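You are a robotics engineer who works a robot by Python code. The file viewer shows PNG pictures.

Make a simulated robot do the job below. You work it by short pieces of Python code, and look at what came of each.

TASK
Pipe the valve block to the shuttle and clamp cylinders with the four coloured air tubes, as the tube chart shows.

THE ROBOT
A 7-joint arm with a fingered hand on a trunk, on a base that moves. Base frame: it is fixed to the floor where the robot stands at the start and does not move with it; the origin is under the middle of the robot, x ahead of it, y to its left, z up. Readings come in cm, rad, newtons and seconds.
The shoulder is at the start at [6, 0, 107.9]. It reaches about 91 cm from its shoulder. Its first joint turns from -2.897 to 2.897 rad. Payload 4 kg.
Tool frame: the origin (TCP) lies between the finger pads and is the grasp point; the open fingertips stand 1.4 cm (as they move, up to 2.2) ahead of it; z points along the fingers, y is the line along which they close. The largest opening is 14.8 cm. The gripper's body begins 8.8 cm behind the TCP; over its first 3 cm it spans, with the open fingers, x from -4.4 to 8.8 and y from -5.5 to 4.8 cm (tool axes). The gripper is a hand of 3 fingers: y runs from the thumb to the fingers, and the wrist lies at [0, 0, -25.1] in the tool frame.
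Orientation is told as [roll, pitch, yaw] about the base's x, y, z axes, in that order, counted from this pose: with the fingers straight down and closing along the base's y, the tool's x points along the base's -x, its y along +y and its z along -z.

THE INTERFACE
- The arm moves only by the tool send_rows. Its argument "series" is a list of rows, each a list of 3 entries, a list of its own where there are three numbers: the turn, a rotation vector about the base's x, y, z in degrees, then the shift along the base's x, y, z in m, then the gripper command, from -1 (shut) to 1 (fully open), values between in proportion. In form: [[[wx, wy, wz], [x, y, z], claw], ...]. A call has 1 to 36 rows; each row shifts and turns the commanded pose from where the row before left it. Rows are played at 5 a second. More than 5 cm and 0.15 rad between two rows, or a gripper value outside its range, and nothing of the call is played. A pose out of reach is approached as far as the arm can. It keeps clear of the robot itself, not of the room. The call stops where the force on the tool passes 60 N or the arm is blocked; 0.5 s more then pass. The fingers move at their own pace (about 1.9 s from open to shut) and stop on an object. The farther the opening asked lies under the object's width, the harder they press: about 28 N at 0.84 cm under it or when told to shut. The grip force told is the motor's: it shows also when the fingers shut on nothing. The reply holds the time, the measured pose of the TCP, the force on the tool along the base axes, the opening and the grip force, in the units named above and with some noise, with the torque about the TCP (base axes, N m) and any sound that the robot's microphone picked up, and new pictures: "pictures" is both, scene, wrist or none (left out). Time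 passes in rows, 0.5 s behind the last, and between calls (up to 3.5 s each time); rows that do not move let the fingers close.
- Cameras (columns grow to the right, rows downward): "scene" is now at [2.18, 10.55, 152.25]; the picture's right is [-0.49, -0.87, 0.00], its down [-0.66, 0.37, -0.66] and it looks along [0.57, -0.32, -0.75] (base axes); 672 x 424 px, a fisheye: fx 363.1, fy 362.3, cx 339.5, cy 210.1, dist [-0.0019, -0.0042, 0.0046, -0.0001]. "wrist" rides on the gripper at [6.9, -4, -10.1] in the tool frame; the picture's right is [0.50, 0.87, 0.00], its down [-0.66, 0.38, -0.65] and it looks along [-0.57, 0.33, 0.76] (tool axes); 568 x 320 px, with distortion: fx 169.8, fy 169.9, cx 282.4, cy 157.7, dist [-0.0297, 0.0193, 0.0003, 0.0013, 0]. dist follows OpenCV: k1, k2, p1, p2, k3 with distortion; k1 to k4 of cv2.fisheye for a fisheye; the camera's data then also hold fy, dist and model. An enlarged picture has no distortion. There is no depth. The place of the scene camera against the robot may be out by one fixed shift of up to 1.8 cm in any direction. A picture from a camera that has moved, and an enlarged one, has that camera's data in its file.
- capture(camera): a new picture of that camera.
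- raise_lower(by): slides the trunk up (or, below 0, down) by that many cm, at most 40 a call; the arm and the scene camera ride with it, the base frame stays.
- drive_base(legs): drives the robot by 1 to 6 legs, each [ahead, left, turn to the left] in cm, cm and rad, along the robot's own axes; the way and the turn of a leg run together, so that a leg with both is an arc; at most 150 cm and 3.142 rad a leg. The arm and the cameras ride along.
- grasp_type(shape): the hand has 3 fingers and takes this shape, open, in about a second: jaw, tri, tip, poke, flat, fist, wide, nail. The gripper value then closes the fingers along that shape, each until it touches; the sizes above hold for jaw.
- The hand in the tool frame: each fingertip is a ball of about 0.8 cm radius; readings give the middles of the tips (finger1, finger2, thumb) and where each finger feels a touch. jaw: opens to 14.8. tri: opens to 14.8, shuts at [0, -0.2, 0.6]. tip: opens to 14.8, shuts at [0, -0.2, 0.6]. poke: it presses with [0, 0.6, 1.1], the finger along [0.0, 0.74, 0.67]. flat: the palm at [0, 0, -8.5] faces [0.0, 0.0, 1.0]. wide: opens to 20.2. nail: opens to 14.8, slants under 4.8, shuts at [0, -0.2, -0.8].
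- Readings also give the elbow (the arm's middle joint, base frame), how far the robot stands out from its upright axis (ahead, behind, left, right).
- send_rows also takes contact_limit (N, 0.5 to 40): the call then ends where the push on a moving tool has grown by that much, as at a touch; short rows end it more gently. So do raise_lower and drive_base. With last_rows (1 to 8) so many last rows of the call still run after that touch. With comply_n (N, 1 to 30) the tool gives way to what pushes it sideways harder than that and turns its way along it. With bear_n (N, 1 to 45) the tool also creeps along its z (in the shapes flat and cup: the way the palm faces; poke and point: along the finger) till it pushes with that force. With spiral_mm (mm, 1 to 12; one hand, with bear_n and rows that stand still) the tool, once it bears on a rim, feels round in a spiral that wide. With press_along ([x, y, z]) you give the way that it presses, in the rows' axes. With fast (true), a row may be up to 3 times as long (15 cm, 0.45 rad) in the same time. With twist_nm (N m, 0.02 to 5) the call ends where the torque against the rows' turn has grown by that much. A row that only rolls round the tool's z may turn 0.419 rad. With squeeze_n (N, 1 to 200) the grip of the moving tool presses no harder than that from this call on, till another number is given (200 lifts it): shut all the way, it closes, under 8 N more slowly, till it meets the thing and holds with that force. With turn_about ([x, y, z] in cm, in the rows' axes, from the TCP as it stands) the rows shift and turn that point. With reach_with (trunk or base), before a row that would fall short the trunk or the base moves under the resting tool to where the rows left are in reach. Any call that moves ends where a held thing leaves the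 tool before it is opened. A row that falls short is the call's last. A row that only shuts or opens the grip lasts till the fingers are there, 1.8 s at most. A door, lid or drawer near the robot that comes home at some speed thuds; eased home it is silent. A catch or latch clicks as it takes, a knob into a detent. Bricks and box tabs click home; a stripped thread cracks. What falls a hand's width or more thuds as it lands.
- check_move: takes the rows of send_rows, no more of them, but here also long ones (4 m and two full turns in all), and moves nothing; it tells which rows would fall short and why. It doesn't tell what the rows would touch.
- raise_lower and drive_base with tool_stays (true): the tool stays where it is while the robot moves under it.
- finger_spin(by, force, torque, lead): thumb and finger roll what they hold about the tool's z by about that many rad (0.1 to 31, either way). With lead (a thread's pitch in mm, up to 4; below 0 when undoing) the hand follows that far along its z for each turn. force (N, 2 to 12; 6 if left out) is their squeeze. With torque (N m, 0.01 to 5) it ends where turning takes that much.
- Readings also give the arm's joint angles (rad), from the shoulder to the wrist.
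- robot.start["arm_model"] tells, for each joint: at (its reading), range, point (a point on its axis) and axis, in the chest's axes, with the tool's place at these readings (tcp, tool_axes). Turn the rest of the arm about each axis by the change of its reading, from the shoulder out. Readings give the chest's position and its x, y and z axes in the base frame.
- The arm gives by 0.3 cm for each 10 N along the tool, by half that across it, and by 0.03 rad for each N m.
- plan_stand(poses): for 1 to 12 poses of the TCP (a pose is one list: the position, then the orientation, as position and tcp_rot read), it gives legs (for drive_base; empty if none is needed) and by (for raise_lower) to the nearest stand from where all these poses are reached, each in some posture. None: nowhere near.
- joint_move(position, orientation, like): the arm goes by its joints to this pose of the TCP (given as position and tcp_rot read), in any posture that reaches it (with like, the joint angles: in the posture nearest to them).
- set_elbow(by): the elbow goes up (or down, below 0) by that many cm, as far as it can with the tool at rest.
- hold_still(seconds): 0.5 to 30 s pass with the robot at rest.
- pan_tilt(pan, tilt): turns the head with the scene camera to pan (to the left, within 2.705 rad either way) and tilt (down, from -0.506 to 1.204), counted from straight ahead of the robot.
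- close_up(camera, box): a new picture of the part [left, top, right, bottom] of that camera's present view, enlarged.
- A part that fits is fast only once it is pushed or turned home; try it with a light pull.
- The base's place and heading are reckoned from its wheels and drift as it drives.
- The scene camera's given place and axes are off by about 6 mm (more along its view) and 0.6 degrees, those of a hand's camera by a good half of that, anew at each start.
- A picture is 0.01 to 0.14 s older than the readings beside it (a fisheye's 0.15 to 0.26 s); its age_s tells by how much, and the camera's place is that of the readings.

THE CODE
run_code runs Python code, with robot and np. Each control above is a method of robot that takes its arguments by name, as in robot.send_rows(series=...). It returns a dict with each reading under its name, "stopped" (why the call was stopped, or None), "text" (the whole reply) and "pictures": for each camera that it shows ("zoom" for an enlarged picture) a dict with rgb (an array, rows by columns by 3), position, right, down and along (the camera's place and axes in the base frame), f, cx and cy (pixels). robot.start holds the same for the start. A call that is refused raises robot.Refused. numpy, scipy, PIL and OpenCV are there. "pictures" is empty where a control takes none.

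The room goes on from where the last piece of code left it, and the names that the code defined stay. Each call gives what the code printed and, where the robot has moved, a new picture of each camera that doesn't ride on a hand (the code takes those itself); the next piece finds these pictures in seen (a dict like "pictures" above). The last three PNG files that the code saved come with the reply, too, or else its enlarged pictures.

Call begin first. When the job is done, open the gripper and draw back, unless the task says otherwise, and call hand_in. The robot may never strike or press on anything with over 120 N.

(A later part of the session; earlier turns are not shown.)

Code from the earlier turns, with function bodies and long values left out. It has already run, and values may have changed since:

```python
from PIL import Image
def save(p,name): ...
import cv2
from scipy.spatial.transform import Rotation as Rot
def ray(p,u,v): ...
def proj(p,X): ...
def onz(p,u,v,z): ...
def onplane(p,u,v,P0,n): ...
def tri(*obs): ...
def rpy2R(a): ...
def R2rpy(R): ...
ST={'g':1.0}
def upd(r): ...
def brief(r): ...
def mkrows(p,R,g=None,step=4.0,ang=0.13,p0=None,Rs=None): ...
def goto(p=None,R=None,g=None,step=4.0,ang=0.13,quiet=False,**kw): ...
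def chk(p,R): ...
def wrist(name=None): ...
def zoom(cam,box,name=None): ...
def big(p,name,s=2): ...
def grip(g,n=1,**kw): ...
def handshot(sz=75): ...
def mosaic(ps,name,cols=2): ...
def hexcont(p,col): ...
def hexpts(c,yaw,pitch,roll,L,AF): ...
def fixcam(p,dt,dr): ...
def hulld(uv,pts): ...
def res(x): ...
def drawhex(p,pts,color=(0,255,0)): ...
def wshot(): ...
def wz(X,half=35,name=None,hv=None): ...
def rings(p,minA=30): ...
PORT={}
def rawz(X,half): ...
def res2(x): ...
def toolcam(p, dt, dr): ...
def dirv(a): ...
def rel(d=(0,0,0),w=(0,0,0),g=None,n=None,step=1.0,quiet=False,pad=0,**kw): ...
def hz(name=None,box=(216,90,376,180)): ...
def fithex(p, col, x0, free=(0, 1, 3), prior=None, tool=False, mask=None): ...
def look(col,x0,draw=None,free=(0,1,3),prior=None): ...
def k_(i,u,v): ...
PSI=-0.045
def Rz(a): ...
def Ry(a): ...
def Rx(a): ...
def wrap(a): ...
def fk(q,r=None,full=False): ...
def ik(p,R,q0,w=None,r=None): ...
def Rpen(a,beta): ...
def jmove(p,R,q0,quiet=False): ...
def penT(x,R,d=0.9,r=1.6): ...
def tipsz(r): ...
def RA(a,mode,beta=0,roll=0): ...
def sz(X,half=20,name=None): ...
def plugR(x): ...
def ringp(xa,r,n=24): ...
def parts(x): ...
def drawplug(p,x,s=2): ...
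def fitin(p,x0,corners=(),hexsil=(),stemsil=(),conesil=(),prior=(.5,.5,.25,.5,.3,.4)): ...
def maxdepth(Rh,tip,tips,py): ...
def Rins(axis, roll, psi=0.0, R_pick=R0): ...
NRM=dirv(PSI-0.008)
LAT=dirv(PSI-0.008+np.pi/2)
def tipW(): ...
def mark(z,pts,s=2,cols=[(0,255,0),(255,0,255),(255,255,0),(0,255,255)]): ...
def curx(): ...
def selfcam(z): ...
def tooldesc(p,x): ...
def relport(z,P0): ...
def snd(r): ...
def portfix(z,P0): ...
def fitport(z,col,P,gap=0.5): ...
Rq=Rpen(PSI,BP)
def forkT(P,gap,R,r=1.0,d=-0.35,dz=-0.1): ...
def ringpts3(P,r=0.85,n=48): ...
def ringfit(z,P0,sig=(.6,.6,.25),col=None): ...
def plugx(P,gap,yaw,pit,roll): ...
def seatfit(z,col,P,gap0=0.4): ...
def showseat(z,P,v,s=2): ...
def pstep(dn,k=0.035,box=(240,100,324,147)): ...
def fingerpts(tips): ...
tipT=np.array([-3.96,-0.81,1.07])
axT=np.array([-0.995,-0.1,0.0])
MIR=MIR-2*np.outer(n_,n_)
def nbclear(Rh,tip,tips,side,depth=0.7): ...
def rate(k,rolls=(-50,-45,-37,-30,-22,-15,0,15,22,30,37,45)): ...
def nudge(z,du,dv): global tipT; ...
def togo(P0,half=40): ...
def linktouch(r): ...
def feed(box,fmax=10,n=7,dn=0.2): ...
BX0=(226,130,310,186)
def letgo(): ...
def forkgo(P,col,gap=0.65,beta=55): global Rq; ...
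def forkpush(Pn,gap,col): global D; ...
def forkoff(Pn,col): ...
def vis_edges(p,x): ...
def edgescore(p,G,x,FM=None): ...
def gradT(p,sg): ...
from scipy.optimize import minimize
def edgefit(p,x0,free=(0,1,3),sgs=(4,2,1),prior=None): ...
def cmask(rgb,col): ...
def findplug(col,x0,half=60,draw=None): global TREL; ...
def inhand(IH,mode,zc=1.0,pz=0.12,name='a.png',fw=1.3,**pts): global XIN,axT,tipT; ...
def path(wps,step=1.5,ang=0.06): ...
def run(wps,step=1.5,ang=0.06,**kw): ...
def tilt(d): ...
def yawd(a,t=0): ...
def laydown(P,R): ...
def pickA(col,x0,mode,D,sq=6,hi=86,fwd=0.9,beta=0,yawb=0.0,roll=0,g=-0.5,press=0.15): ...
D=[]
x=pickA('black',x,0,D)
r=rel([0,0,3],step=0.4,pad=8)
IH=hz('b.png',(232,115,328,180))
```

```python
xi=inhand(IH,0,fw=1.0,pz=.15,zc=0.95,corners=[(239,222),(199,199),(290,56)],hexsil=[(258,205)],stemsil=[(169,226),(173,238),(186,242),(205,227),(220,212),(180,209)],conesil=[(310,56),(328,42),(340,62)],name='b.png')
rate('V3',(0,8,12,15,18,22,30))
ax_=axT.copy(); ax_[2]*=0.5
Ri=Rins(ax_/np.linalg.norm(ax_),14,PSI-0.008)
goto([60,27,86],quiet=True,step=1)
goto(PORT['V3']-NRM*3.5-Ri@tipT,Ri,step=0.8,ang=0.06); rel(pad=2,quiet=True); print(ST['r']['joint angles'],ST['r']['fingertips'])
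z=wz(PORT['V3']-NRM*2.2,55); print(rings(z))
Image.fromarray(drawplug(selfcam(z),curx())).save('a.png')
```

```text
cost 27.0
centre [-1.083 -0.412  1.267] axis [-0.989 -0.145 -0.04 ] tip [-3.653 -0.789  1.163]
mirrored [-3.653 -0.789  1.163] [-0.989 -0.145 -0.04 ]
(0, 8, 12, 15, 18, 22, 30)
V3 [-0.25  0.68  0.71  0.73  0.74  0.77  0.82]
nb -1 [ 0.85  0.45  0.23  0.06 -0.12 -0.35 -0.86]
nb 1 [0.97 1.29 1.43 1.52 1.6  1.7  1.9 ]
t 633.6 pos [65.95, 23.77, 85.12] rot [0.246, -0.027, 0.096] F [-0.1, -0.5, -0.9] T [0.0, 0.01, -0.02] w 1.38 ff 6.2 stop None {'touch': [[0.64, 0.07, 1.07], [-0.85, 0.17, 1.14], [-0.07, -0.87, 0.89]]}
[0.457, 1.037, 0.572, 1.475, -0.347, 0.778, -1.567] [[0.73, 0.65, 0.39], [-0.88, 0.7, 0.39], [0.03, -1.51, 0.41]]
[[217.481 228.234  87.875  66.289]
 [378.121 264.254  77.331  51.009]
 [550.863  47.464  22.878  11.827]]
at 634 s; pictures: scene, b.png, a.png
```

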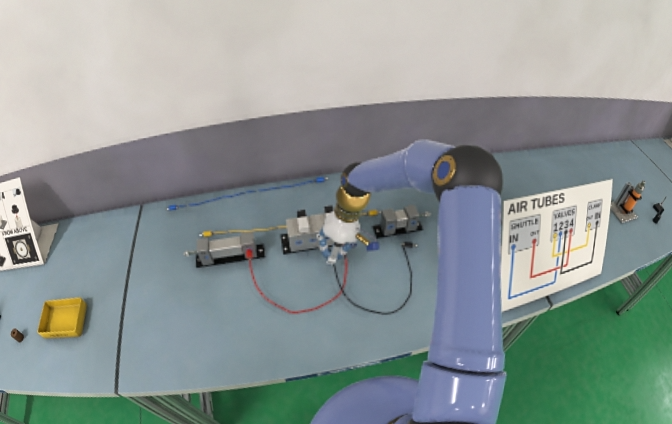

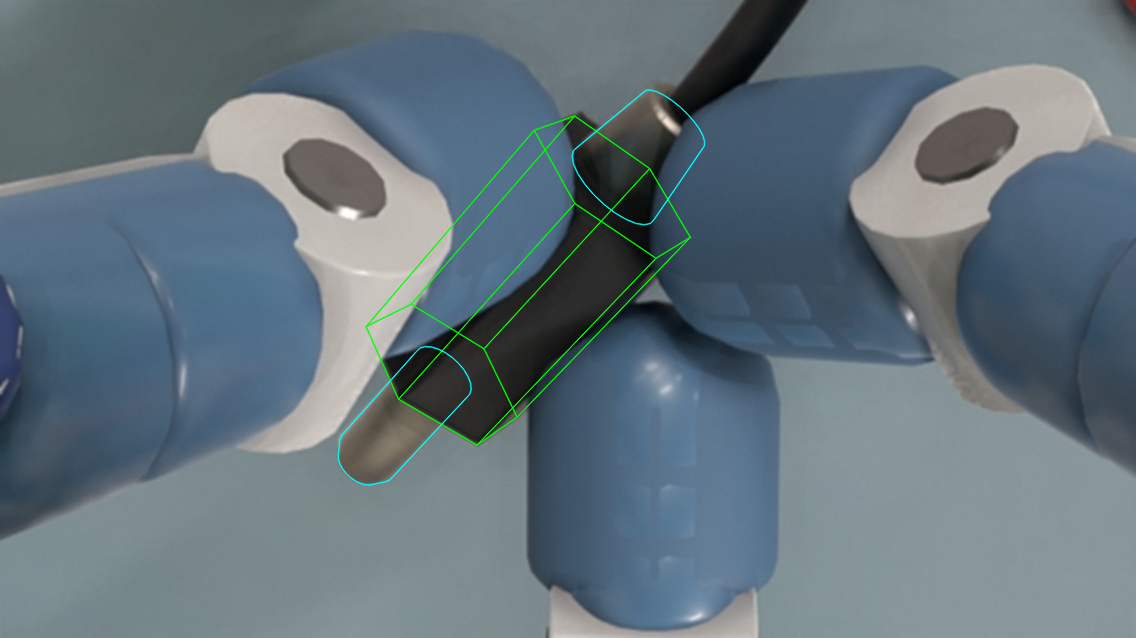

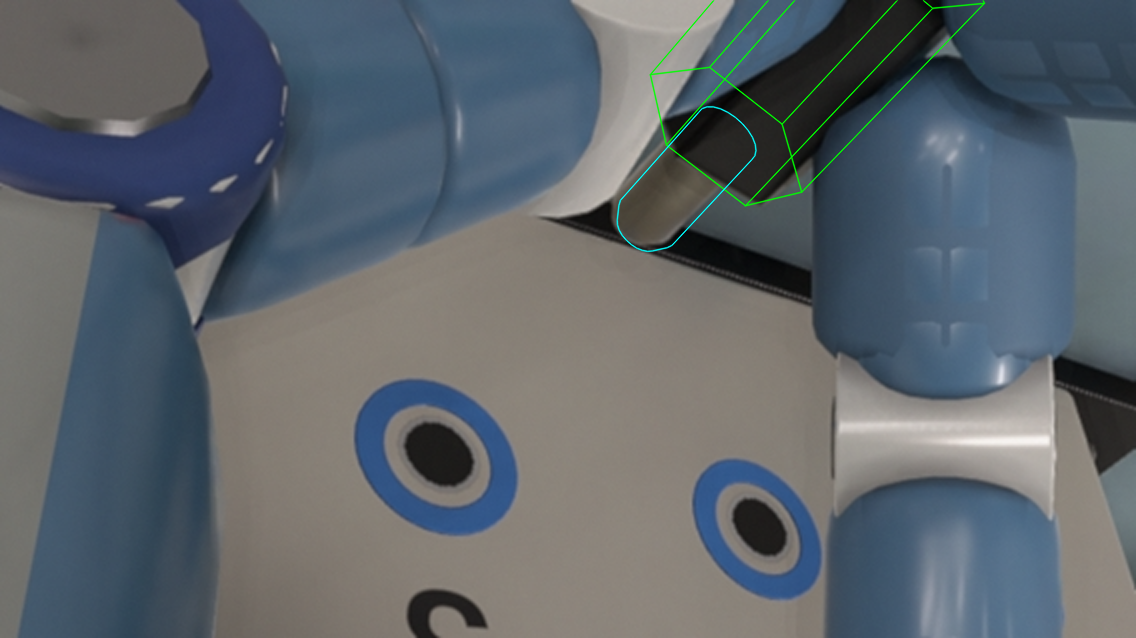

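```python
q=selfcam(z)
for g in rings(z)[:2]:
    o,d=ray(q,g[0],g[1]); print(o+d*(1.70*z['f']/g[2])/(d@q['along']))
g=rings(z)[0]; o,d=ray(q,g[0],g[1]); P=o+d*(1.70*z['f']/g[2])/(d@q['along'])
nudge(z,-2,-1)
D=[wz(P+[0,1,1],70)['rgb']]
P,v,im=togo(P,50)
rel(v-NRM*1.2,step=0.5,pad=2,contact_limit=3,quiet=True)
P,v,im=togo(P); D.append(im); mosaic([cv2.resize(d,(568,320)) for d in D],'a.png')
```

```text
[73.097 23.39  84.143]
[73.311 27.285 84.133]
port [73.225 23.501 84.044] e 0.30 to go (n,lat,up) [3.53  0.067 0.165]
port [73.224 23.485 84.166] e 0.35 to go (n,lat,up) [ 1.165 -0.104 -0.012]
at 636 s; pictures: scene, a.png
```

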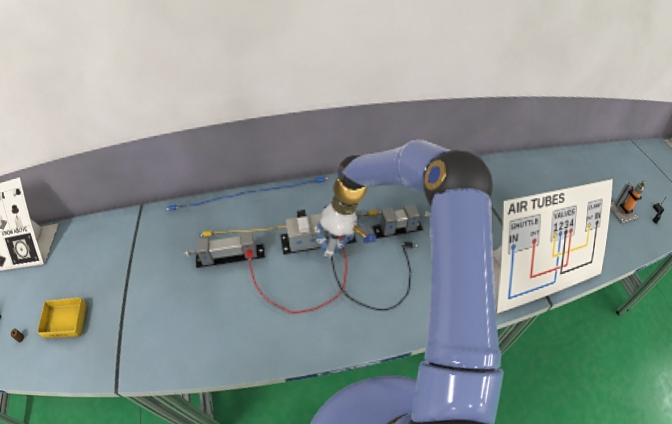

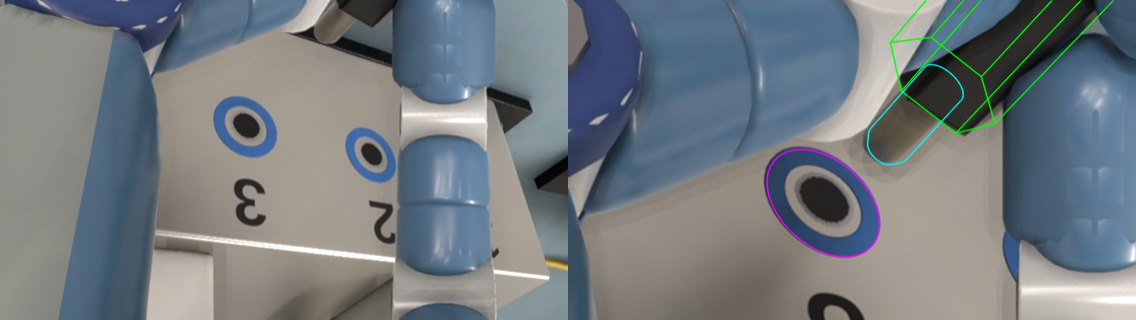

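```python
def enter(P,v,box):
    global D
    D=[]
    rel(v-NRM*0.45,step=0.3,pad=2,contact_limit=2.5,quiet=True)
    P,v,im=togo(P); D.append(im)
    r=rel(v-NRM*(v@NRM),pad=1,quiet=True)
    r=rel(NRM*(v@NRM+0.45),step=0.1,pad=2,contact_limit=2.5)
    D.append(wz(P-NRM*0.7,40)['rgb']); mosaic([cv2.resize(d,(568,320)) for d in D],'a.png')
    return P
P=enter(P,v,BX0)
```

```text
port [73.058 23.541 84.117] e 0.41 to go (n,lat,up) [ 0.41   0.042 -0.041]
t 640.1 pos [69.62, 23.44, 85.47] rot [0.246, -0.027, 0.097] F [0.0, -0.4, 0.5] T [0.01, -0.06, 0.04] w 1.52 ff 6.0 stop stopped in row 8: the force on the tool changed by as much as was asked; the commanded pose now lies on the row's line, as far along as the tool got {'touch': [[0.81, 0.12, 1.11], [-0.93, 0.18, 1.14], [-0.04, -1.0, 0.8]]}
at 640 s; pictures: scene, a.png
```

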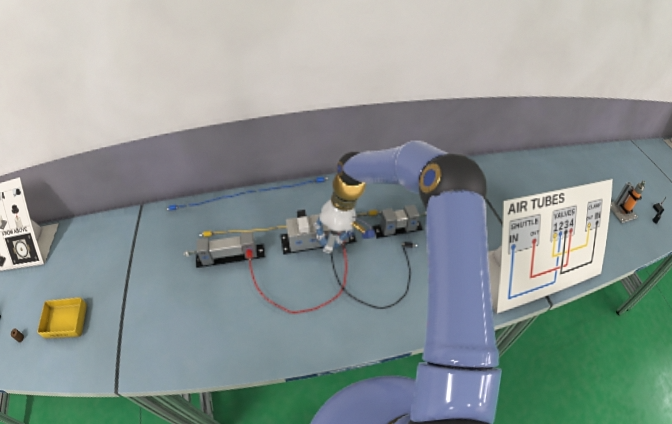

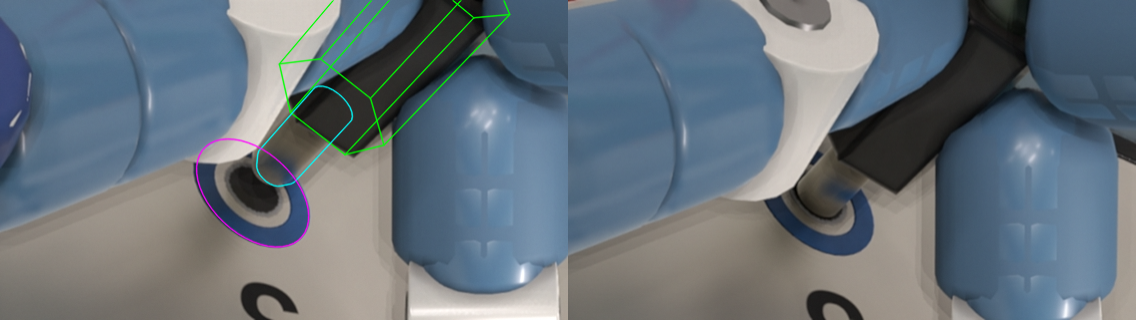

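```python
D=[]
rel(pad=2,quiet=True)
r=feed(BX0,fmax=9.5)
mosaic([cv2.resize(d,(568,320)) for d in D[-4:]],'a.png')
```

```text
[69.75, 23.57, 85.45] [-4.48, -0.28, 0.77] [[0.87, 0.55, 0.46], [-0.8, 0.69, 0.47], [0.03, -1.51, 0.41]] 6.1 [] None
    [[1.0, 0.05, 1.09], [-0.85, 0.19, 1.24], [-0.06, -0.84, 0.84]]
[69.78, 23.57, 85.43] [-8.2, -0.77, 3.04] [[0.86, 0.62, 0.42], [-0.82, 0.73, 0.47], [0.03, -1.51, 0.41]] 6.4 [] None
    [[0.67, 0.16, 1.06], [-3.44, 1.53, -1.3], [-0.05, -0.98, 0.71]]
at 643 s; pictures: scene, a.png
```

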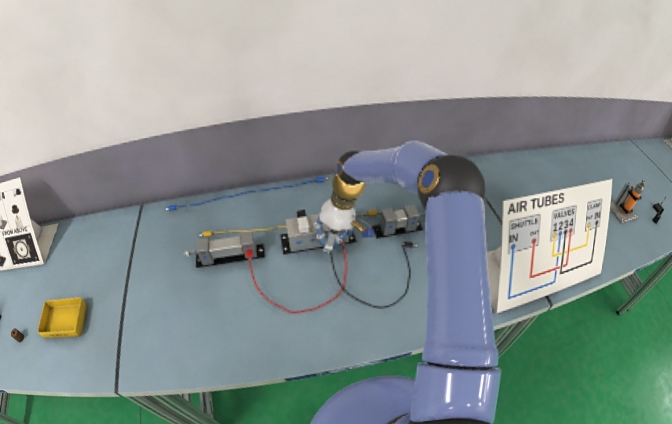

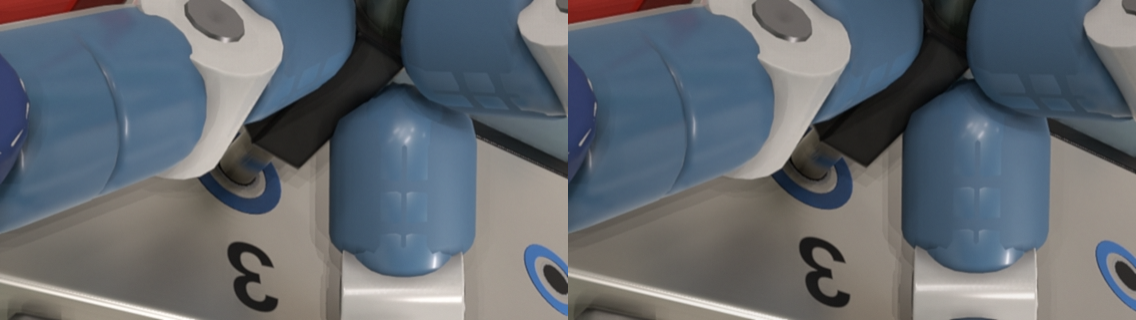

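```python
def leanback(deg,piv=(-0.3,-0.3,0.9),mode=0,fwd=0.0):
    M=np.eye(3) if mode==0 else MIR
    c=ST['R']@M@np.array(piv); w=-LAT*np.radians(deg)
    d=c-Rot.from_rotvec(w).apply(c)+NRM*fwd
    r=rel(d,w,n=int(abs(deg)/1.5)+1,pad=3,quiet=True); print('lean',r['position'],r.get('mean force'),r.get('touch')); return r
D=[]
pstep(-0.15,box=BX0)
leanback(6); D.append(hz(None,BX0)['rgb']); pstep(0.1,box=BX0)
leanback(6); D.append(hz(None,BX0)['rgb'])
r=feed(BX0,fmax=9.5)
mosaic([cv2.resize(d,(568,320)) for d in D[:1]+D[-3:]],'a.png')
```

```text
[69.75, 23.66, 85.49] [-4.2, 0.8, 0.87] [[0.66, 0.61, 0.4], [-0.78, 0.77, 0.45], [0.03, -1.51, 0.41]] 6.2 [] None
lean [69.62, 23.53, 85.39] [-1.43, 1.51, -1.16] [[0.65, 0.16, 1.06], [-1.04, 0.25, 1.21], [-0.13, -0.86, 0.8]]
[69.79, 23.57, 85.32] [-3.1, 0.19, -0.63] [[0.72, 0.56, 0.38], [-1.0, 0.7, 0.56], [0.03, -1.51, 0.41]] 5.9 [] None
t 649.8 pos [69.63, 23.51, 85.45] rot [0.216, -0.23, 0.104] F [0.4, -0.5, 1.8] T [0.0, -0.01, -0.03] w 0.82 ff 4.1 stop stopped in row 8: the held thing left the tool; the commanded pose is now the measured one {'touch': [None, None, [-0.01, -0.58, 0.9]]}
lean [69.63, 23.51, 85.45] [-0.21, -0.6, 0.83] [None, None, [-0.01, -0.58, 0.9]]
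[69.77, 23.43, 85.55] [-2.41, 0.19, 1.1] [[0.57, 0.38, 0.52], [-0.6, 0.46, 0.37], [0.07, -0.93, 0.44]] 5.9 [] None
    [[0.52, 0.14, 0.97], [-0.36, 0.12, 0.93], [-0.23, -0.74, 1.09]]
[69.97, 23.51, 85.5] [-5.68, -0.37, 1.17] [[0.85, 0.41, 0.43], [-0.63, 0.38, 0.28], [0.07, -0.93, 0.44]] 6.4 [] None
    [[0.66, 0.26, 1.19], None, [-0.37, -0.62, 0.93]]
[70.06, 23.52, 85.48] [-6.88, -0.63, 1.29] [[0.81, 0.41, 0.57], [-0.52, 0.38, 0.29], [0.07, -0.93, 0.44]] 6.0 [] None
    [[0.77, 0.17, 1.34], None, [-0.4, -0.56, 0.89]]
[70.22, 23.39, 85.62] [-7.88, 0.51, 1.14] [[1.14, 0.48, 0.58], [-0.52, 0.38, 0.29], [0.02, -0.83, 0.36]] 6.7 [] None
    [[0.98, 0.22, 1.48], None, None]
[70.44, 23.45, 85.68] [-9.21, 0.42, 1.58] [[1.17, 0.47, 0.65], [-0.52, 0.38, 0.29], [0.02, -0.83, 0.36]] 5.9 [] None
    [[1.23, 0.32, 1.44], None, None]
t 657.3 pos [70.28, 23.55, 85.66] rot [0.217, -0.218, 0.105] F [-5.2, 0.2, 1.1] T [0.01, 0.07, 0.02] w 0.81 ff 6.0 stop stopped in row 4: the held thing left the tool; the commanded pose is now the measured one {'touch': [[1.13, 0.22, 1.45], None, None]}
[70.28, 23.55, 85.66] None [[1.23, 0.4, 0.61], [-0.39, 0.42, 0.29], [-0.13, -0.78, 0.26]] 6.0 [] stopped in row 4: the held thing left the tool; the commanded pose is now the measured one
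    [[1.13, 0.22, 1.45], None, None]
Traceback (most recent call last):
  File "code93", line 10, in <module>
    r=feed(BX0,fmax=9.5)
  File "code71", line 6, in feed
    if -np.array(r['mean force'])@NRM>fmax or snd(r) or linktouch(r): break
                 ~^^^^^^^^^^^^^^
KeyError: 'mean force'
at 657 s; pictures: scene, 813_zoom.png, 815_zoom.png, 817_zoom.png
```

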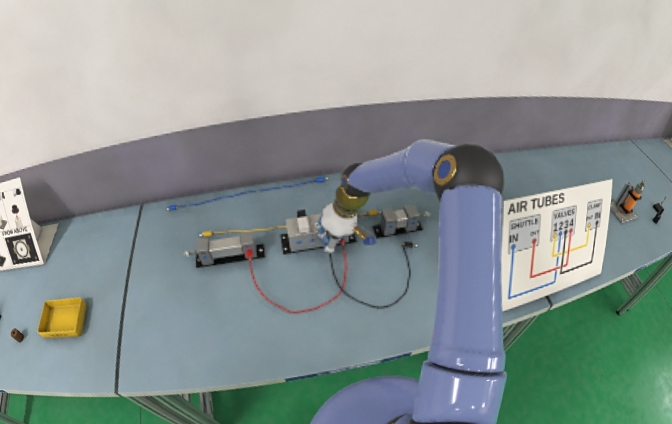

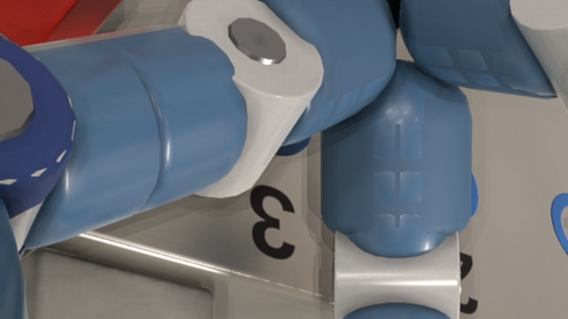

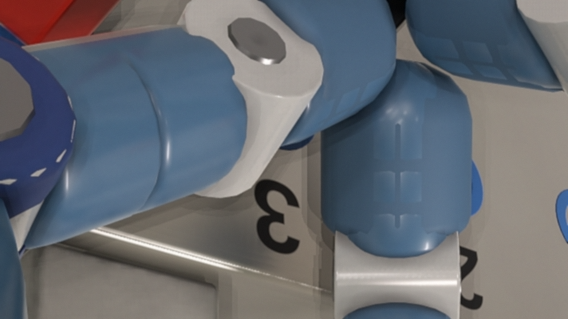

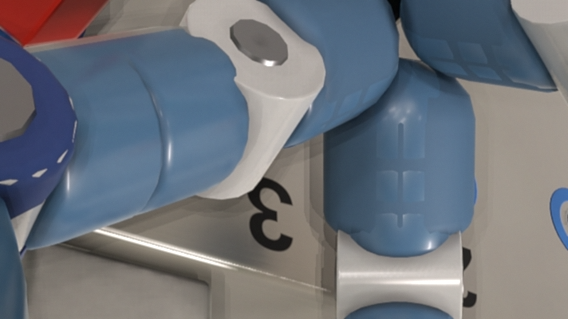

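```python
old=D[:]
r=rel(-NRM*0.3+[0,0,0.3],g=-0.74,n=2,pad=2)
r=rel(-NRM*0.7+[0,0,0.5],g=-0.66,n=3,pad=2)
r=rel(-NRM*0.8-ST['R'][:,2]*2.5,step=0.6,g=-0.4,pad=2)
z=wz(P-NRM*1.8,55)
mosaic([cv2.resize(d,(568,320)) for d in [old[1],old[2],old[3],z['rgb']]],'a.png')
```

```text
t 658.6 pos [70.17, 23.54, 85.95] rot [0.216, -0.226, 0.104] F [-4.2, -1.1, 2.4] T [0.02, -0.09, -0.01] w 1.87 ff 0.0 stop None {'touch': [None, [-3.21, 1.56, -0.11], None]}
t 659.9 pos [69.6, 23.48, 86.41] rot [0.216, -0.225, 0.104] F [0.7, 0.8, -0.2] T [-0.02, 0.0, 0.01] w 2.49 ff 0.2 stop None {}
t 661.4 pos [68.29, 22.91, 88.8] rot [0.214, -0.225, 0.104] F [-0.3, 0.4, -0.9] T [0.0, 0.0, -0.02] w 4.39 ff 0.1 stop None {}
at 661 s; pictures: scene, a.png
```

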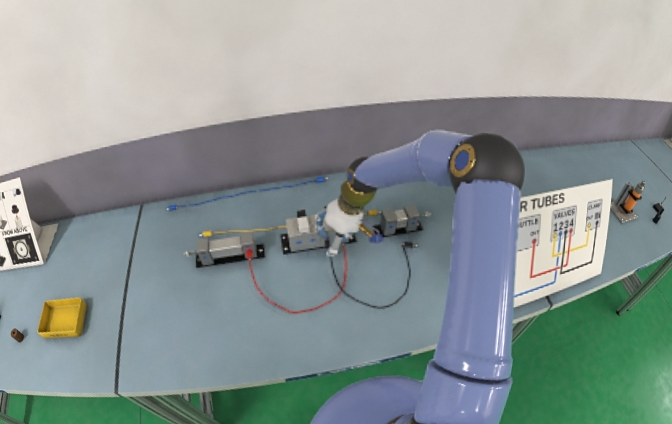

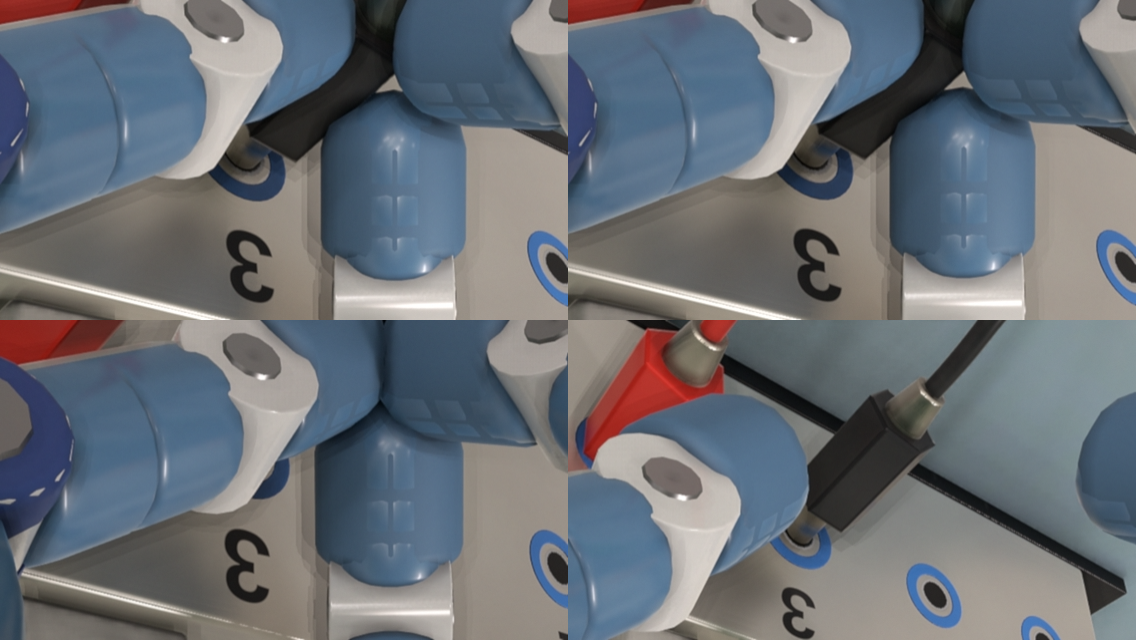

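```python
_seat=seatfit
def seatfit(z,col,P,gap0=0.4):
    if col in('red','yellow'): return _seat(z,col,P,gap0)
    G=gradT(z,2.5); cands=[]
    for gp in np.arange(max(0,gap0-0.45),gap0+0.5,0.15):
        for ro in np.arange(-0.5,0.55,0.21):
            for pit in(-0.08,0):
                v=[gp,PSI,pit,ro]; cands.append((edgescore(z,G,plugx(P,*v)),v))
    cands.sort(key=lambda c:-c[0]); best=None; sc=np.array([.08,.03,.03,.1]); G1=gradT(z,1.2)
    for s0,v in cands[:3]:
        v=np.array(v)
        for GG in(G,G1):
            s=minimize(lambda u:-edgescore(z,GG,plugx(P,*(v+u*sc))),np.zeros(4),method='Nelder-Mead',options=dict(initial_simplex=np.vstack([np.zeros(4),np.eye(4)]),xatol=.1,fatol=2e-4,maxfev=120)); v=v+s.x*sc
        if best is None or s.fun<best[0]: best=(s.fun,v)
    return best[1],-best[0]
rel(-NRM*1+[0,0,6],step=1.5,quiet=True)
Pn,v=forkgo(P,'black',gap=0.85)
```

```text
[73.141 23.222 83.942] 0.3163097429361377 [ 1.061 -0.079 -0.131  0.099] 0.2989615529034437
t 669.2 pos [68.88, 23.57, 86.26] rot [0.618, 0.787, -2.399] F [-1.2, 0.6, 0.3] T [-0.02, 0.0, 0.01] w 3.28 ff 0.1 stop None {}
[73.05  23.305 84.038] 0.30753153654388565 [ 1.035 -0.065 -0.154  0.082] 0.3024034729442115
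at 669 s; pictures: scene, a.png
```

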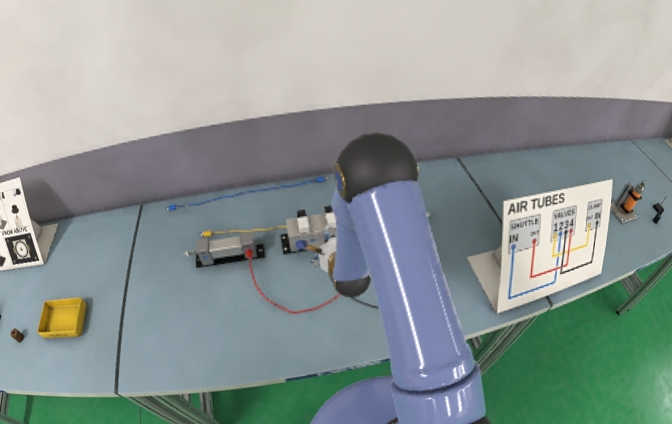

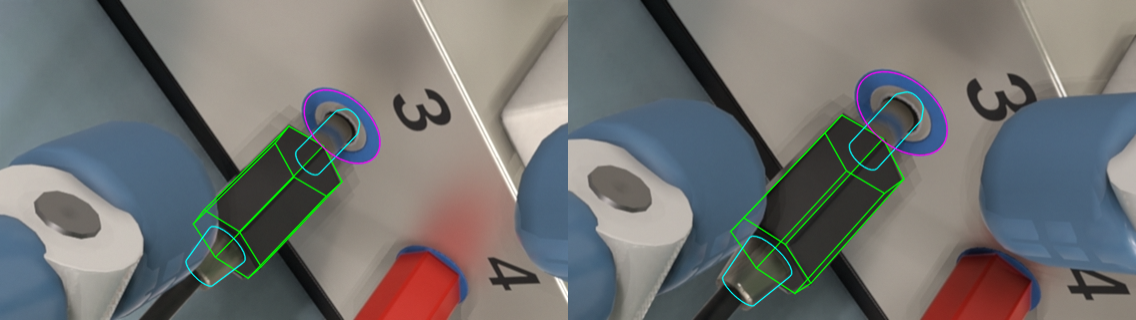

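```python
def mf(r): return np.array(r.get('mean force') or r['force'])
def pstep(dn,k=0.035,box=(240,100,324,147)):
    F=mf(ST['r']); Fl=F-NRM*(F@NRM)
    r=rel(NRM*dn+Fl*k,step=0.1,pad=3,quiet=True); print(r['position'],r.get('mean force'),r['fingertips'],r['finger_force'],snd(r),r['stopped'])
    D.append(hz(None,box)['rgb']); return r
def forkgrab(Pn,v):
    global D
    D=[]
    xa=plugx(Pn,*v); cone=xa[:3]-plugR(xa)[:,0]*1.55; ideal=Pn-NRM*(v[0]+2.75); off=cone-ideal; print('off',off)
    T=forkT(Pn,v[0]+0.05,Rq,dz=-0.15)+off
    r=rel(T+[0,0,0.15]-ST['p'],step=0.3,pad=2,contact_limit=3); D.append(hz()['rgb'])
    r=grip(-0.78,3); D.append(hz()['rgb'])
    r=rel([0,0,-0.05],g=-1,n=2,pad=6,squeeze_n=15); print(r['fingertips'],r.get('mean force')); D.append(hz()['rgb'])
    if np.linalg.norm(off)>0.15:
        r=rel(-off+NRM*0.15,step=0.1,pad=3); print(r.get('mean force'))
    D.append(hz()['rgb'])
forkgrab(Pn,v)
mosaic([cv2.resize(d,(568,320)) for d in D[-4:]],'a.png')
```

```text
off [ 0.047  0.043 -0.579]
t 671.5 pos [69.0, 23.54, 84.22] rot [0.62, 0.79, -2.4] F [0.2, 0.1, 0.9] T [-0.04, 0.01, 0.01] w 3.38 ff 0.1 stop None {}
t 675.0 pos [69.05, 23.49, 84.16] rot [0.622, 0.791, -2.397] F [-3.8, 0.6, 3.0] T [0.0, -0.08, 0.01] w 1.24 ff 4.6 stop None {'touch': [[1.35, 0.47, 1.47], [-0.61, 0.41, 0.89], [0.15, -0.78, 0.81]]}
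[[1.36, 0.81, 0.58], [-1.04, 0.56, 0.52], [-0.01, -1.25, 0.56]] [-3.36, 0.48, 2.99]
t 676.9 pos [68.9, 23.5, 84.85] rot [0.617, 0.788, -2.398] F [-5.2, 0.3, -0.5] T [0.01, -0.02, 0.02] w 1.16 ff 4.9 stop None {'touch': [[0.9, 0.2, 1.39], [-0.69, 0.37, 0.91], [0.25, -0.78, 0.98]]}
[-4.74, 0.41, 0.31]
at 677 s; pictures: scene, a.png
```

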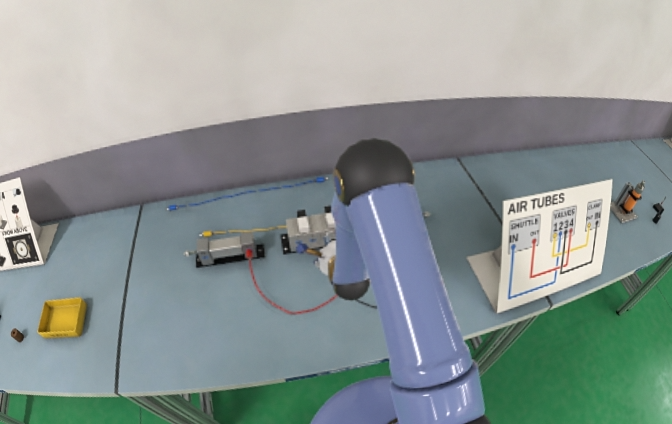

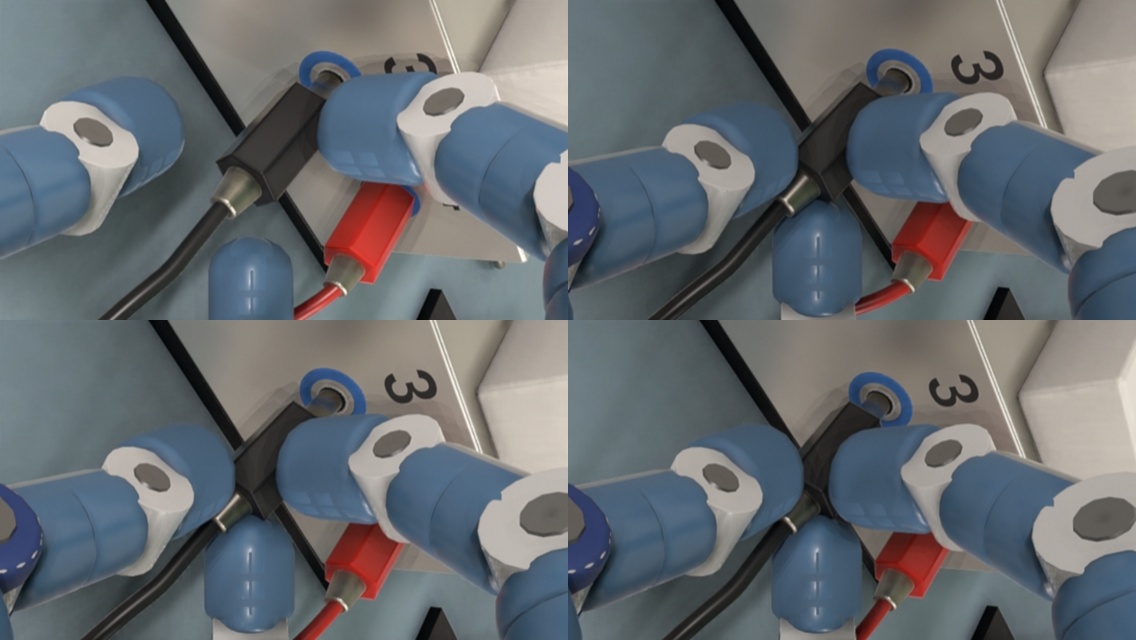

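```python
def forkdrive():
    ok=False
    for i in range(14):
        r=pstep(0.25)
        if snd(r): ok=True; break
        if np.linalg.norm(mf(r))>30 or r['stopped']: break
    if ok: r=pstep(0.15)
    return ok
def forkoff(Pn,col):
    F=-mf(ST['r'])@NRM
    pstep(-0.06*F); pstep(-0.3)
    im=D[-1]
    grip(-0.55,3); r=rel([-0.3,0,2.2],step=0.8,pad=2,contact_limit=4,quiet=True)
    z=wz(Pn-NRM*1.2,45); Pn3,e=ringfit(z,Pn); v,e2=seatfit(z,col,Pn3,0.1); print('seat',Pn3,e,v,e2)
    mosaic([cv2.resize(d,(568,320)) for d in [D[0],im,z['rgb'],showseat(z,Pn3,v,1)]],'a.png')
    rel([-3,0,9],step=2,g=-0.4,quiet=True)
D=[]
ok=forkdrive(); print(ok)
if ok: forkoff(Pn,'black')
else: mosaic([cv2.resize(d,(568,320)) for d in D[-4:]],'a.png')
```

```text
[69.11, 23.51, 84.73] [-4.43, 0.75, 1.15] [[1.07, 0.56, 0.43], [-1.04, 0.56, 0.52], [-0.07, -1.19, 0.58]] 5.1 [] None
[69.24, 23.48, 84.8] [-9.18, 0.4, 1.52] [[0.89, 0.63, 0.37], [-0.94, 0.48, 0.35], [-0.07, -1.19, 0.58]] 4.5 [] None
[69.4, 23.43, 84.88] [-11.86, 1.0, 1.17] [[0.89, 0.63, 0.37], [-0.94, 0.48, 0.35], [0.03, -1.32, 0.63]] 4.6 [] None
[69.7, 23.49, 84.83] [-13.77, 1.1, 2.81] [[0.89, 0.63, 0.37], [-0.94, 0.48, 0.35], [0.03, -1.32, 0.63]] 5.4 [] None
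[69.98, 23.48, 84.95] [-10.15, 1.38, 0.68] [[0.93, 0.52, 0.41], [-0.94, 0.48, 0.35], [0.03, -1.32, 0.63]] 5.0 ['heard: snap'] None
[70.02, 23.51, 84.98] [-13.73, 0.84, 1.14] [[0.93, 0.52, 0.41], [-0.94, 0.48, 0.35], [0.03, -1.32, 0.63]] 4.7 [] None
True
[69.89, 23.47, 84.91] [-1.53, -0.02, 2.48] [[0.91, 0.5, 0.48], [-0.9, 0.45, 0.52], [-0.01, -1.09, 0.5]] 4.5 [] None
[69.6, 23.53, 85.14] [3.07, 0.25, 2.36] [[0.58, 0.46, 0.27], [-0.87, 0.56, 0.59], [0.08, -0.67, 0.41]] 15.2 [] None
seat [73.077 23.157 83.946] 0.3363352202323797 [ 0.085 -0.037 -0.025 -0.039] 0.27037608829817883
at 693 s; pictures: scene, a.png
```

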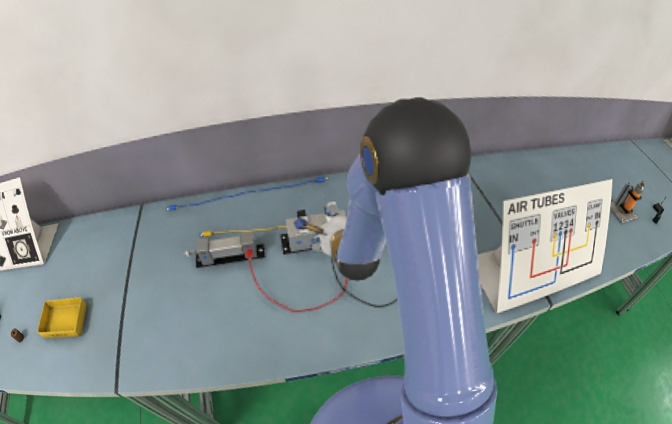

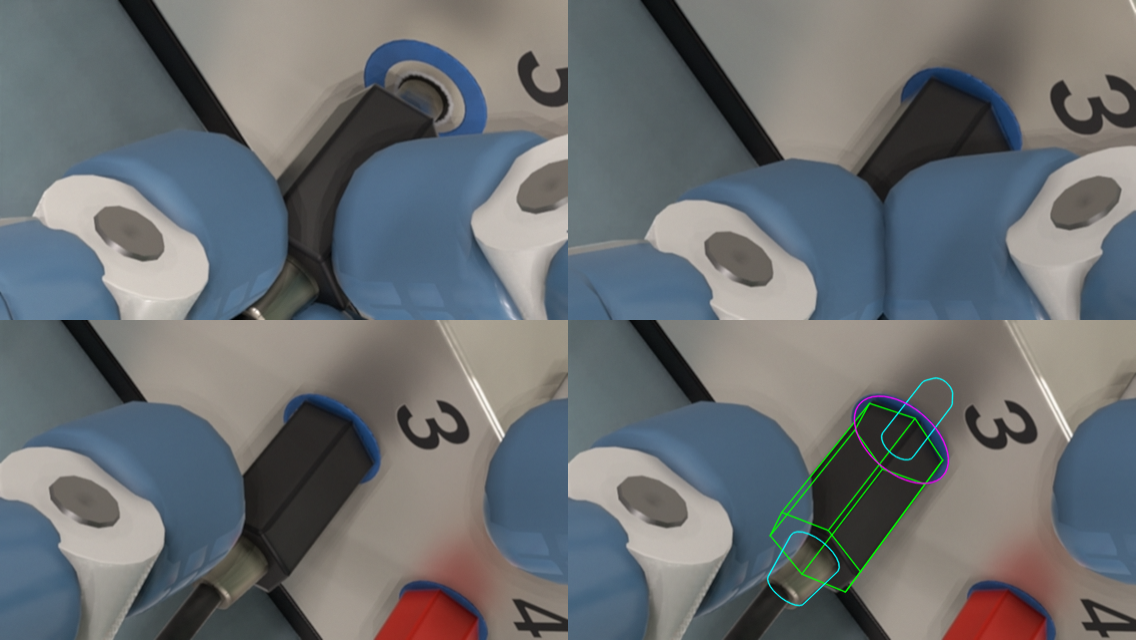

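```python
jmove([60,4,100],rpy2R([0,0,-0.9]),[0,0.6,0,1.6,0,1.0,-0.8])
w=wshot(); big(w,'a.png')
SZ=sz([62,8,81],55,'b.png')
```

```text
t 695.4 pos [59.98, 4.07, 99.96] rot [0.003, 0.005, -0.9] F [0.0, -0.1, -0.2] T [0.02, 0.01, 0.0] w 4.36 ff 0.0 stop None {}
[ 0.366  0.606 -0.005  1.564  0.003  0.971 -1.064] [0.391, 0.611, 0.026, 1.552, -0.014, 0.981, -1.058]
at 695 s; pictures: scene, a.png, b.png
```

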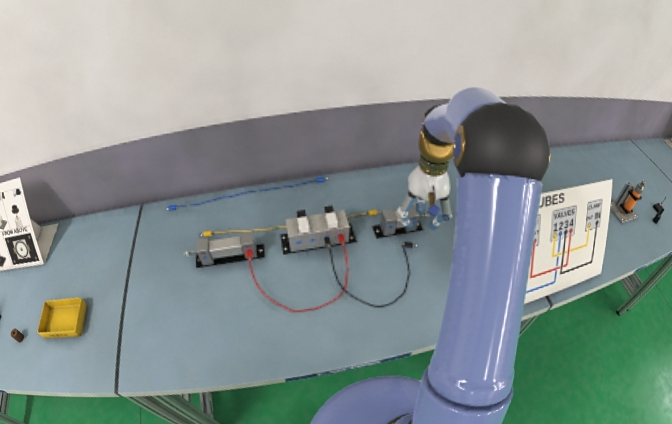

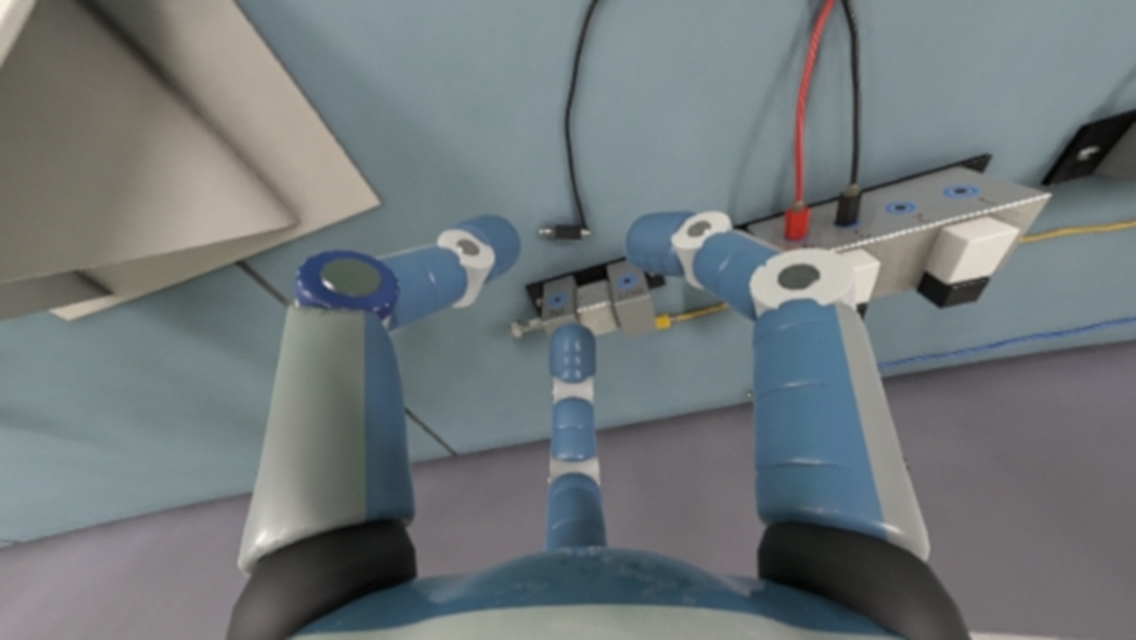

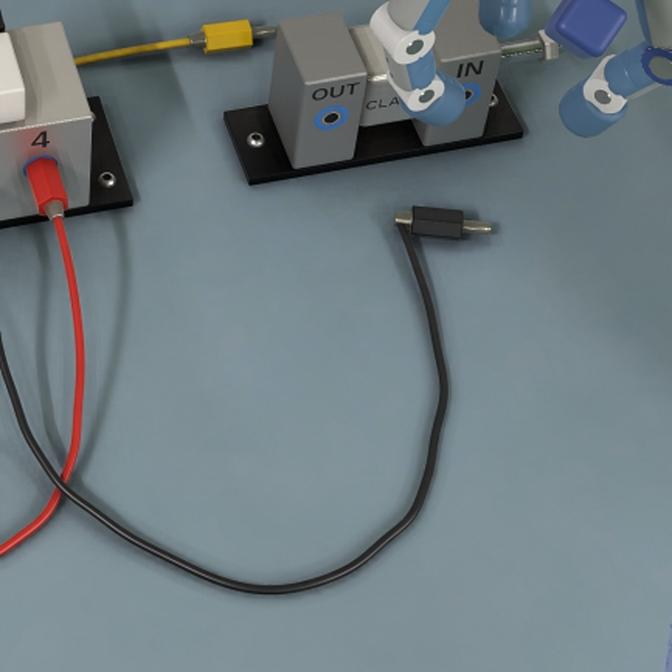

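```python
X=onz(w,567/2,233/2,80.75); print(X)
D=[]
goto([X[0]-1,X[1],92],RA(-1.6,0),g=-0.5,quiet=True)
x=findplug('black',[*X,-1.75,0,0],draw=D)
x=pickA('black',x,0,D,fwd=0.15,press=0.1)
r=rel([-1,0,1.5],step=0.4,pad=2)
goto([62,-1,84],RA(-0.1,0),step=0.6,ang=0.07); D.append(hz()['rgb'])
laydown([63.5,-1.3],RA(-0.1,0))
x=findplug('black',[63.5,-1.5,80.75,-0.1,0,0],draw=D)
mosaic([cv2.resize(d,(568,320)) for d in D[2:]],'a.png')
```

```text
[67.236  1.288 80.75 ]
plug [67.038  1.215 80.75  -1.97 ] err 0.32 in tool [ 0.014  0.79  11.318]
plug [66.984  1.256 80.75  -1.97 ] err 0.32 in tool [ 0.227 -0.134  5.176]
plug [67.073  1.405 80.75  -1.97 ] err 0.31 in tool [ 0.105 -0.204  2.625]
plug [66.991  1.215 80.75  -1.971] err 0.31 in tool [-0.131 -0.019  1.327]
  corr [ 0.409 -0.128  0.   ] fwd now 0.11
plug [66.557  2.05  80.75  -0.96 ] err 0.18 in tool [ 0.52  -0.895  1.236]
  corr [-0.311  0.773  0.   ] fwd now -1.00
t 705.1 pos [66.64, 1.56, 81.64] rot [0.049, 0.032, -1.945] F [-14.5, -2.3, 0.5] T [0.13, -0.65, 0.36] w 4.0 ff 0.1 stop stopped in row 2: the force on the tool changed by as much as was asked; the commanded pose now lies on the row's line, as far along as the tool got {'touch': [[5.29, 3.81, -4.2], None, None]}
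t 709.2 pos [66.96, 1.74, 81.71] rot [0.035, 0.02, -1.956] F [-0.9, 0.1, 5.6] T [0.02, 0.01, -0.01] w 2.28 ff 4.8 stop None {'touch': [[1.41, 0.42, 0.7], [-1.0, 0.3, 0.64], [0.01, -0.98, 0.68]]}
[[1.61, 0.95, 0.38], [-1.07, 0.82, 0.26], [0.02, -1.48, 0.39]] [81.4  81.46 81.27] [-0.18, -0.11, 4.71]
t 710.8 pos [66.06, 1.64, 82.82] rot [0.035, 0.02, -1.956] F [0.3, 0.5, 1.4] T [0.03, -0.02, -0.01] w 0.62 ff 0.1 stop stopped in row 6: the held thing left the tool; the commanded pose is now the measured one {'touch': [[1.42, 0.25, 1.39], None, None]}
t 716.8 pos [62.08, -1.09, 83.87] rot [0.001, -0.001, -0.099] F [0.1, 0.2, 1.2] T [-0.04, -0.01, 0.03] w 0.0 ff 6.3 stop None {}
t 721.5 pos [63.49, -1.22, 81.51] rot [0.001, -0.001, -0.101] F [1.2, 0.4, 0.2] T [-0.03, -0.03, -0.02] w 0.0 ff 5.6 stop stopped in row 16: the force on the tool changed by as much as was asked; the commanded pose now lies on the row's line, as far along as the tool got {}
Traceback (most recent call last):
  File "code99", line 9, in <module>
    x=findplug('black',[63.5,-1.5,80.75,-0.1,0,0],draw=D)
  File "code77", line 4, in findplug
    p=wz(np.array(x0[:3]),half); x,e=fithex(p,col,x0)
                                     ~~~~~~^^^^^^^^^^
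  File "code26", line 9, in fithex
    j=1+np.argmin(np.linalg.norm(ce[1:]-uv0,axis=1))
        ~~~~~~~~~^^^^^^^^^^^^^^^^^^^^^^^^^^^^^^^^^^^
ValueError: attempt to get argmin of an empty sequence
at 724 s; pictures: scene, 892_zoom.png, 895_zoom.png, 901_zoom.png
```

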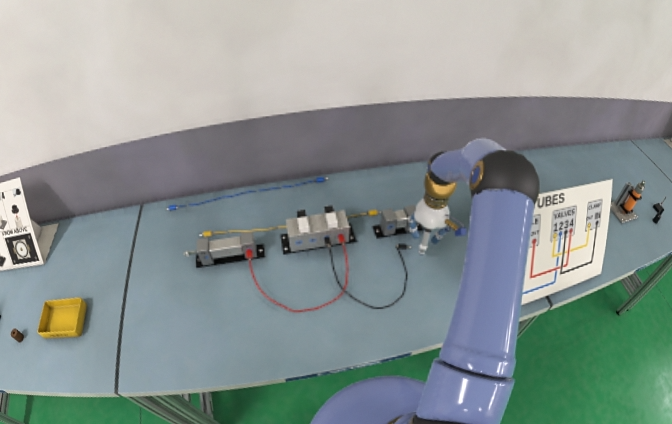

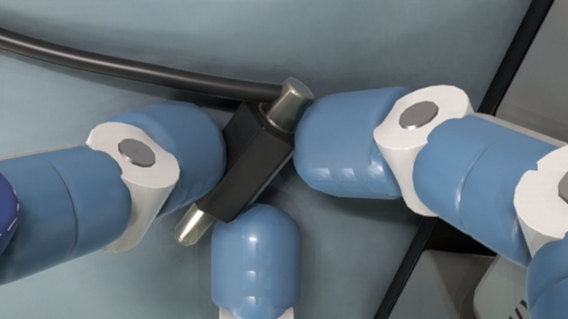

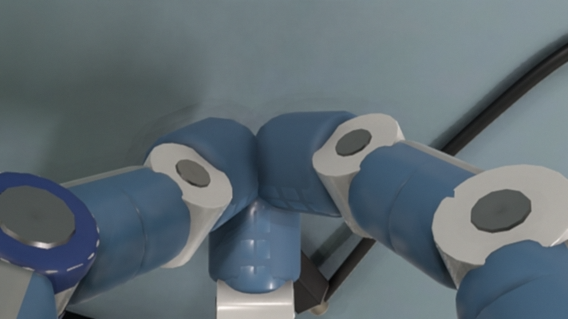

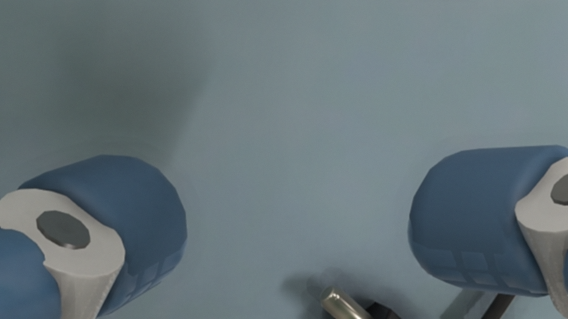

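```python
goto([60,1,92],rpy2R([0,0,-0.6]),g=0.3,quiet=True); rel(pad=2,quiet=True)
w=wshot(); big(w,'a.png')
```

```text
at 726 s; pictures: scene, a.png
```

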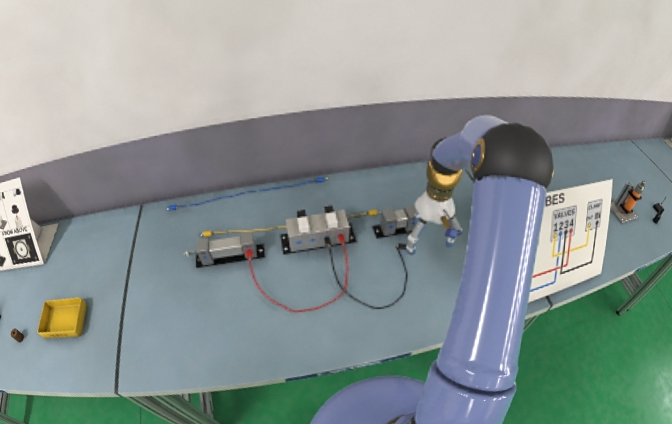

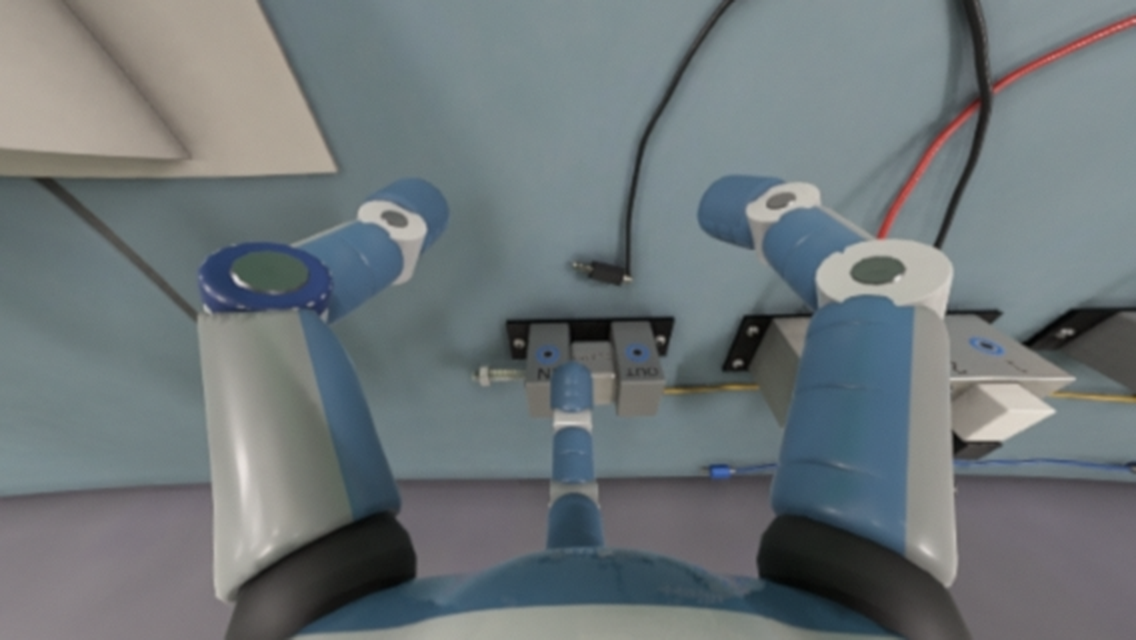

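```python
for uv in[(628,272),(629,220),(634,180),(645,137),(690,55)]: print(onz(w,uv[0]/2-.25,uv[1]/2-.25,80.3))
Q=onz(w,629/2-.25,225/2-.25,80.3)
goto([Q[0],Q[1],84],rpy2R([0,0,0]),g=-0.92,quiet=True); grip(-0.92,2)
r=rel([0,0,-2.8],step=0.2,contact_limit=2.5)
r=rel([-7,-2.5,0],step=0.4,pad=1)
rel([0,0,6],g=-0.3,quiet=True,pad=2)
w=wshot(); big(w,'a.png')
```

```text
[67.272  4.85  80.3  ]
[63.024  4.741 80.3  ]
[60.333  4.939 80.3  ]
[57.876  5.451 80.3  ]
[54.18   7.463 80.3  ]
t 731.6 pos [63.25, 4.65, 81.75] rot [-0.001, 0.002, -0.005] F [-0.2, -0.2, 1.0] T [-0.01, -0.01, 0.03] w 0.55 ff 0.1 stop stopped in row 14: the force on the tool changed by as much as was asked; the commanded pose now lies on the row's line, as far along as the tool got {}
t 735.7 pos [56.46, 2.35, 81.75] rot [-0.001, 0.002, -0.003] F [0.8, 0.2, 3.1] T [0.01, 0.01, -0.01] w 0.56 ff 0.0 stop None {}
at 738 s; pictures: scene, a.png
```

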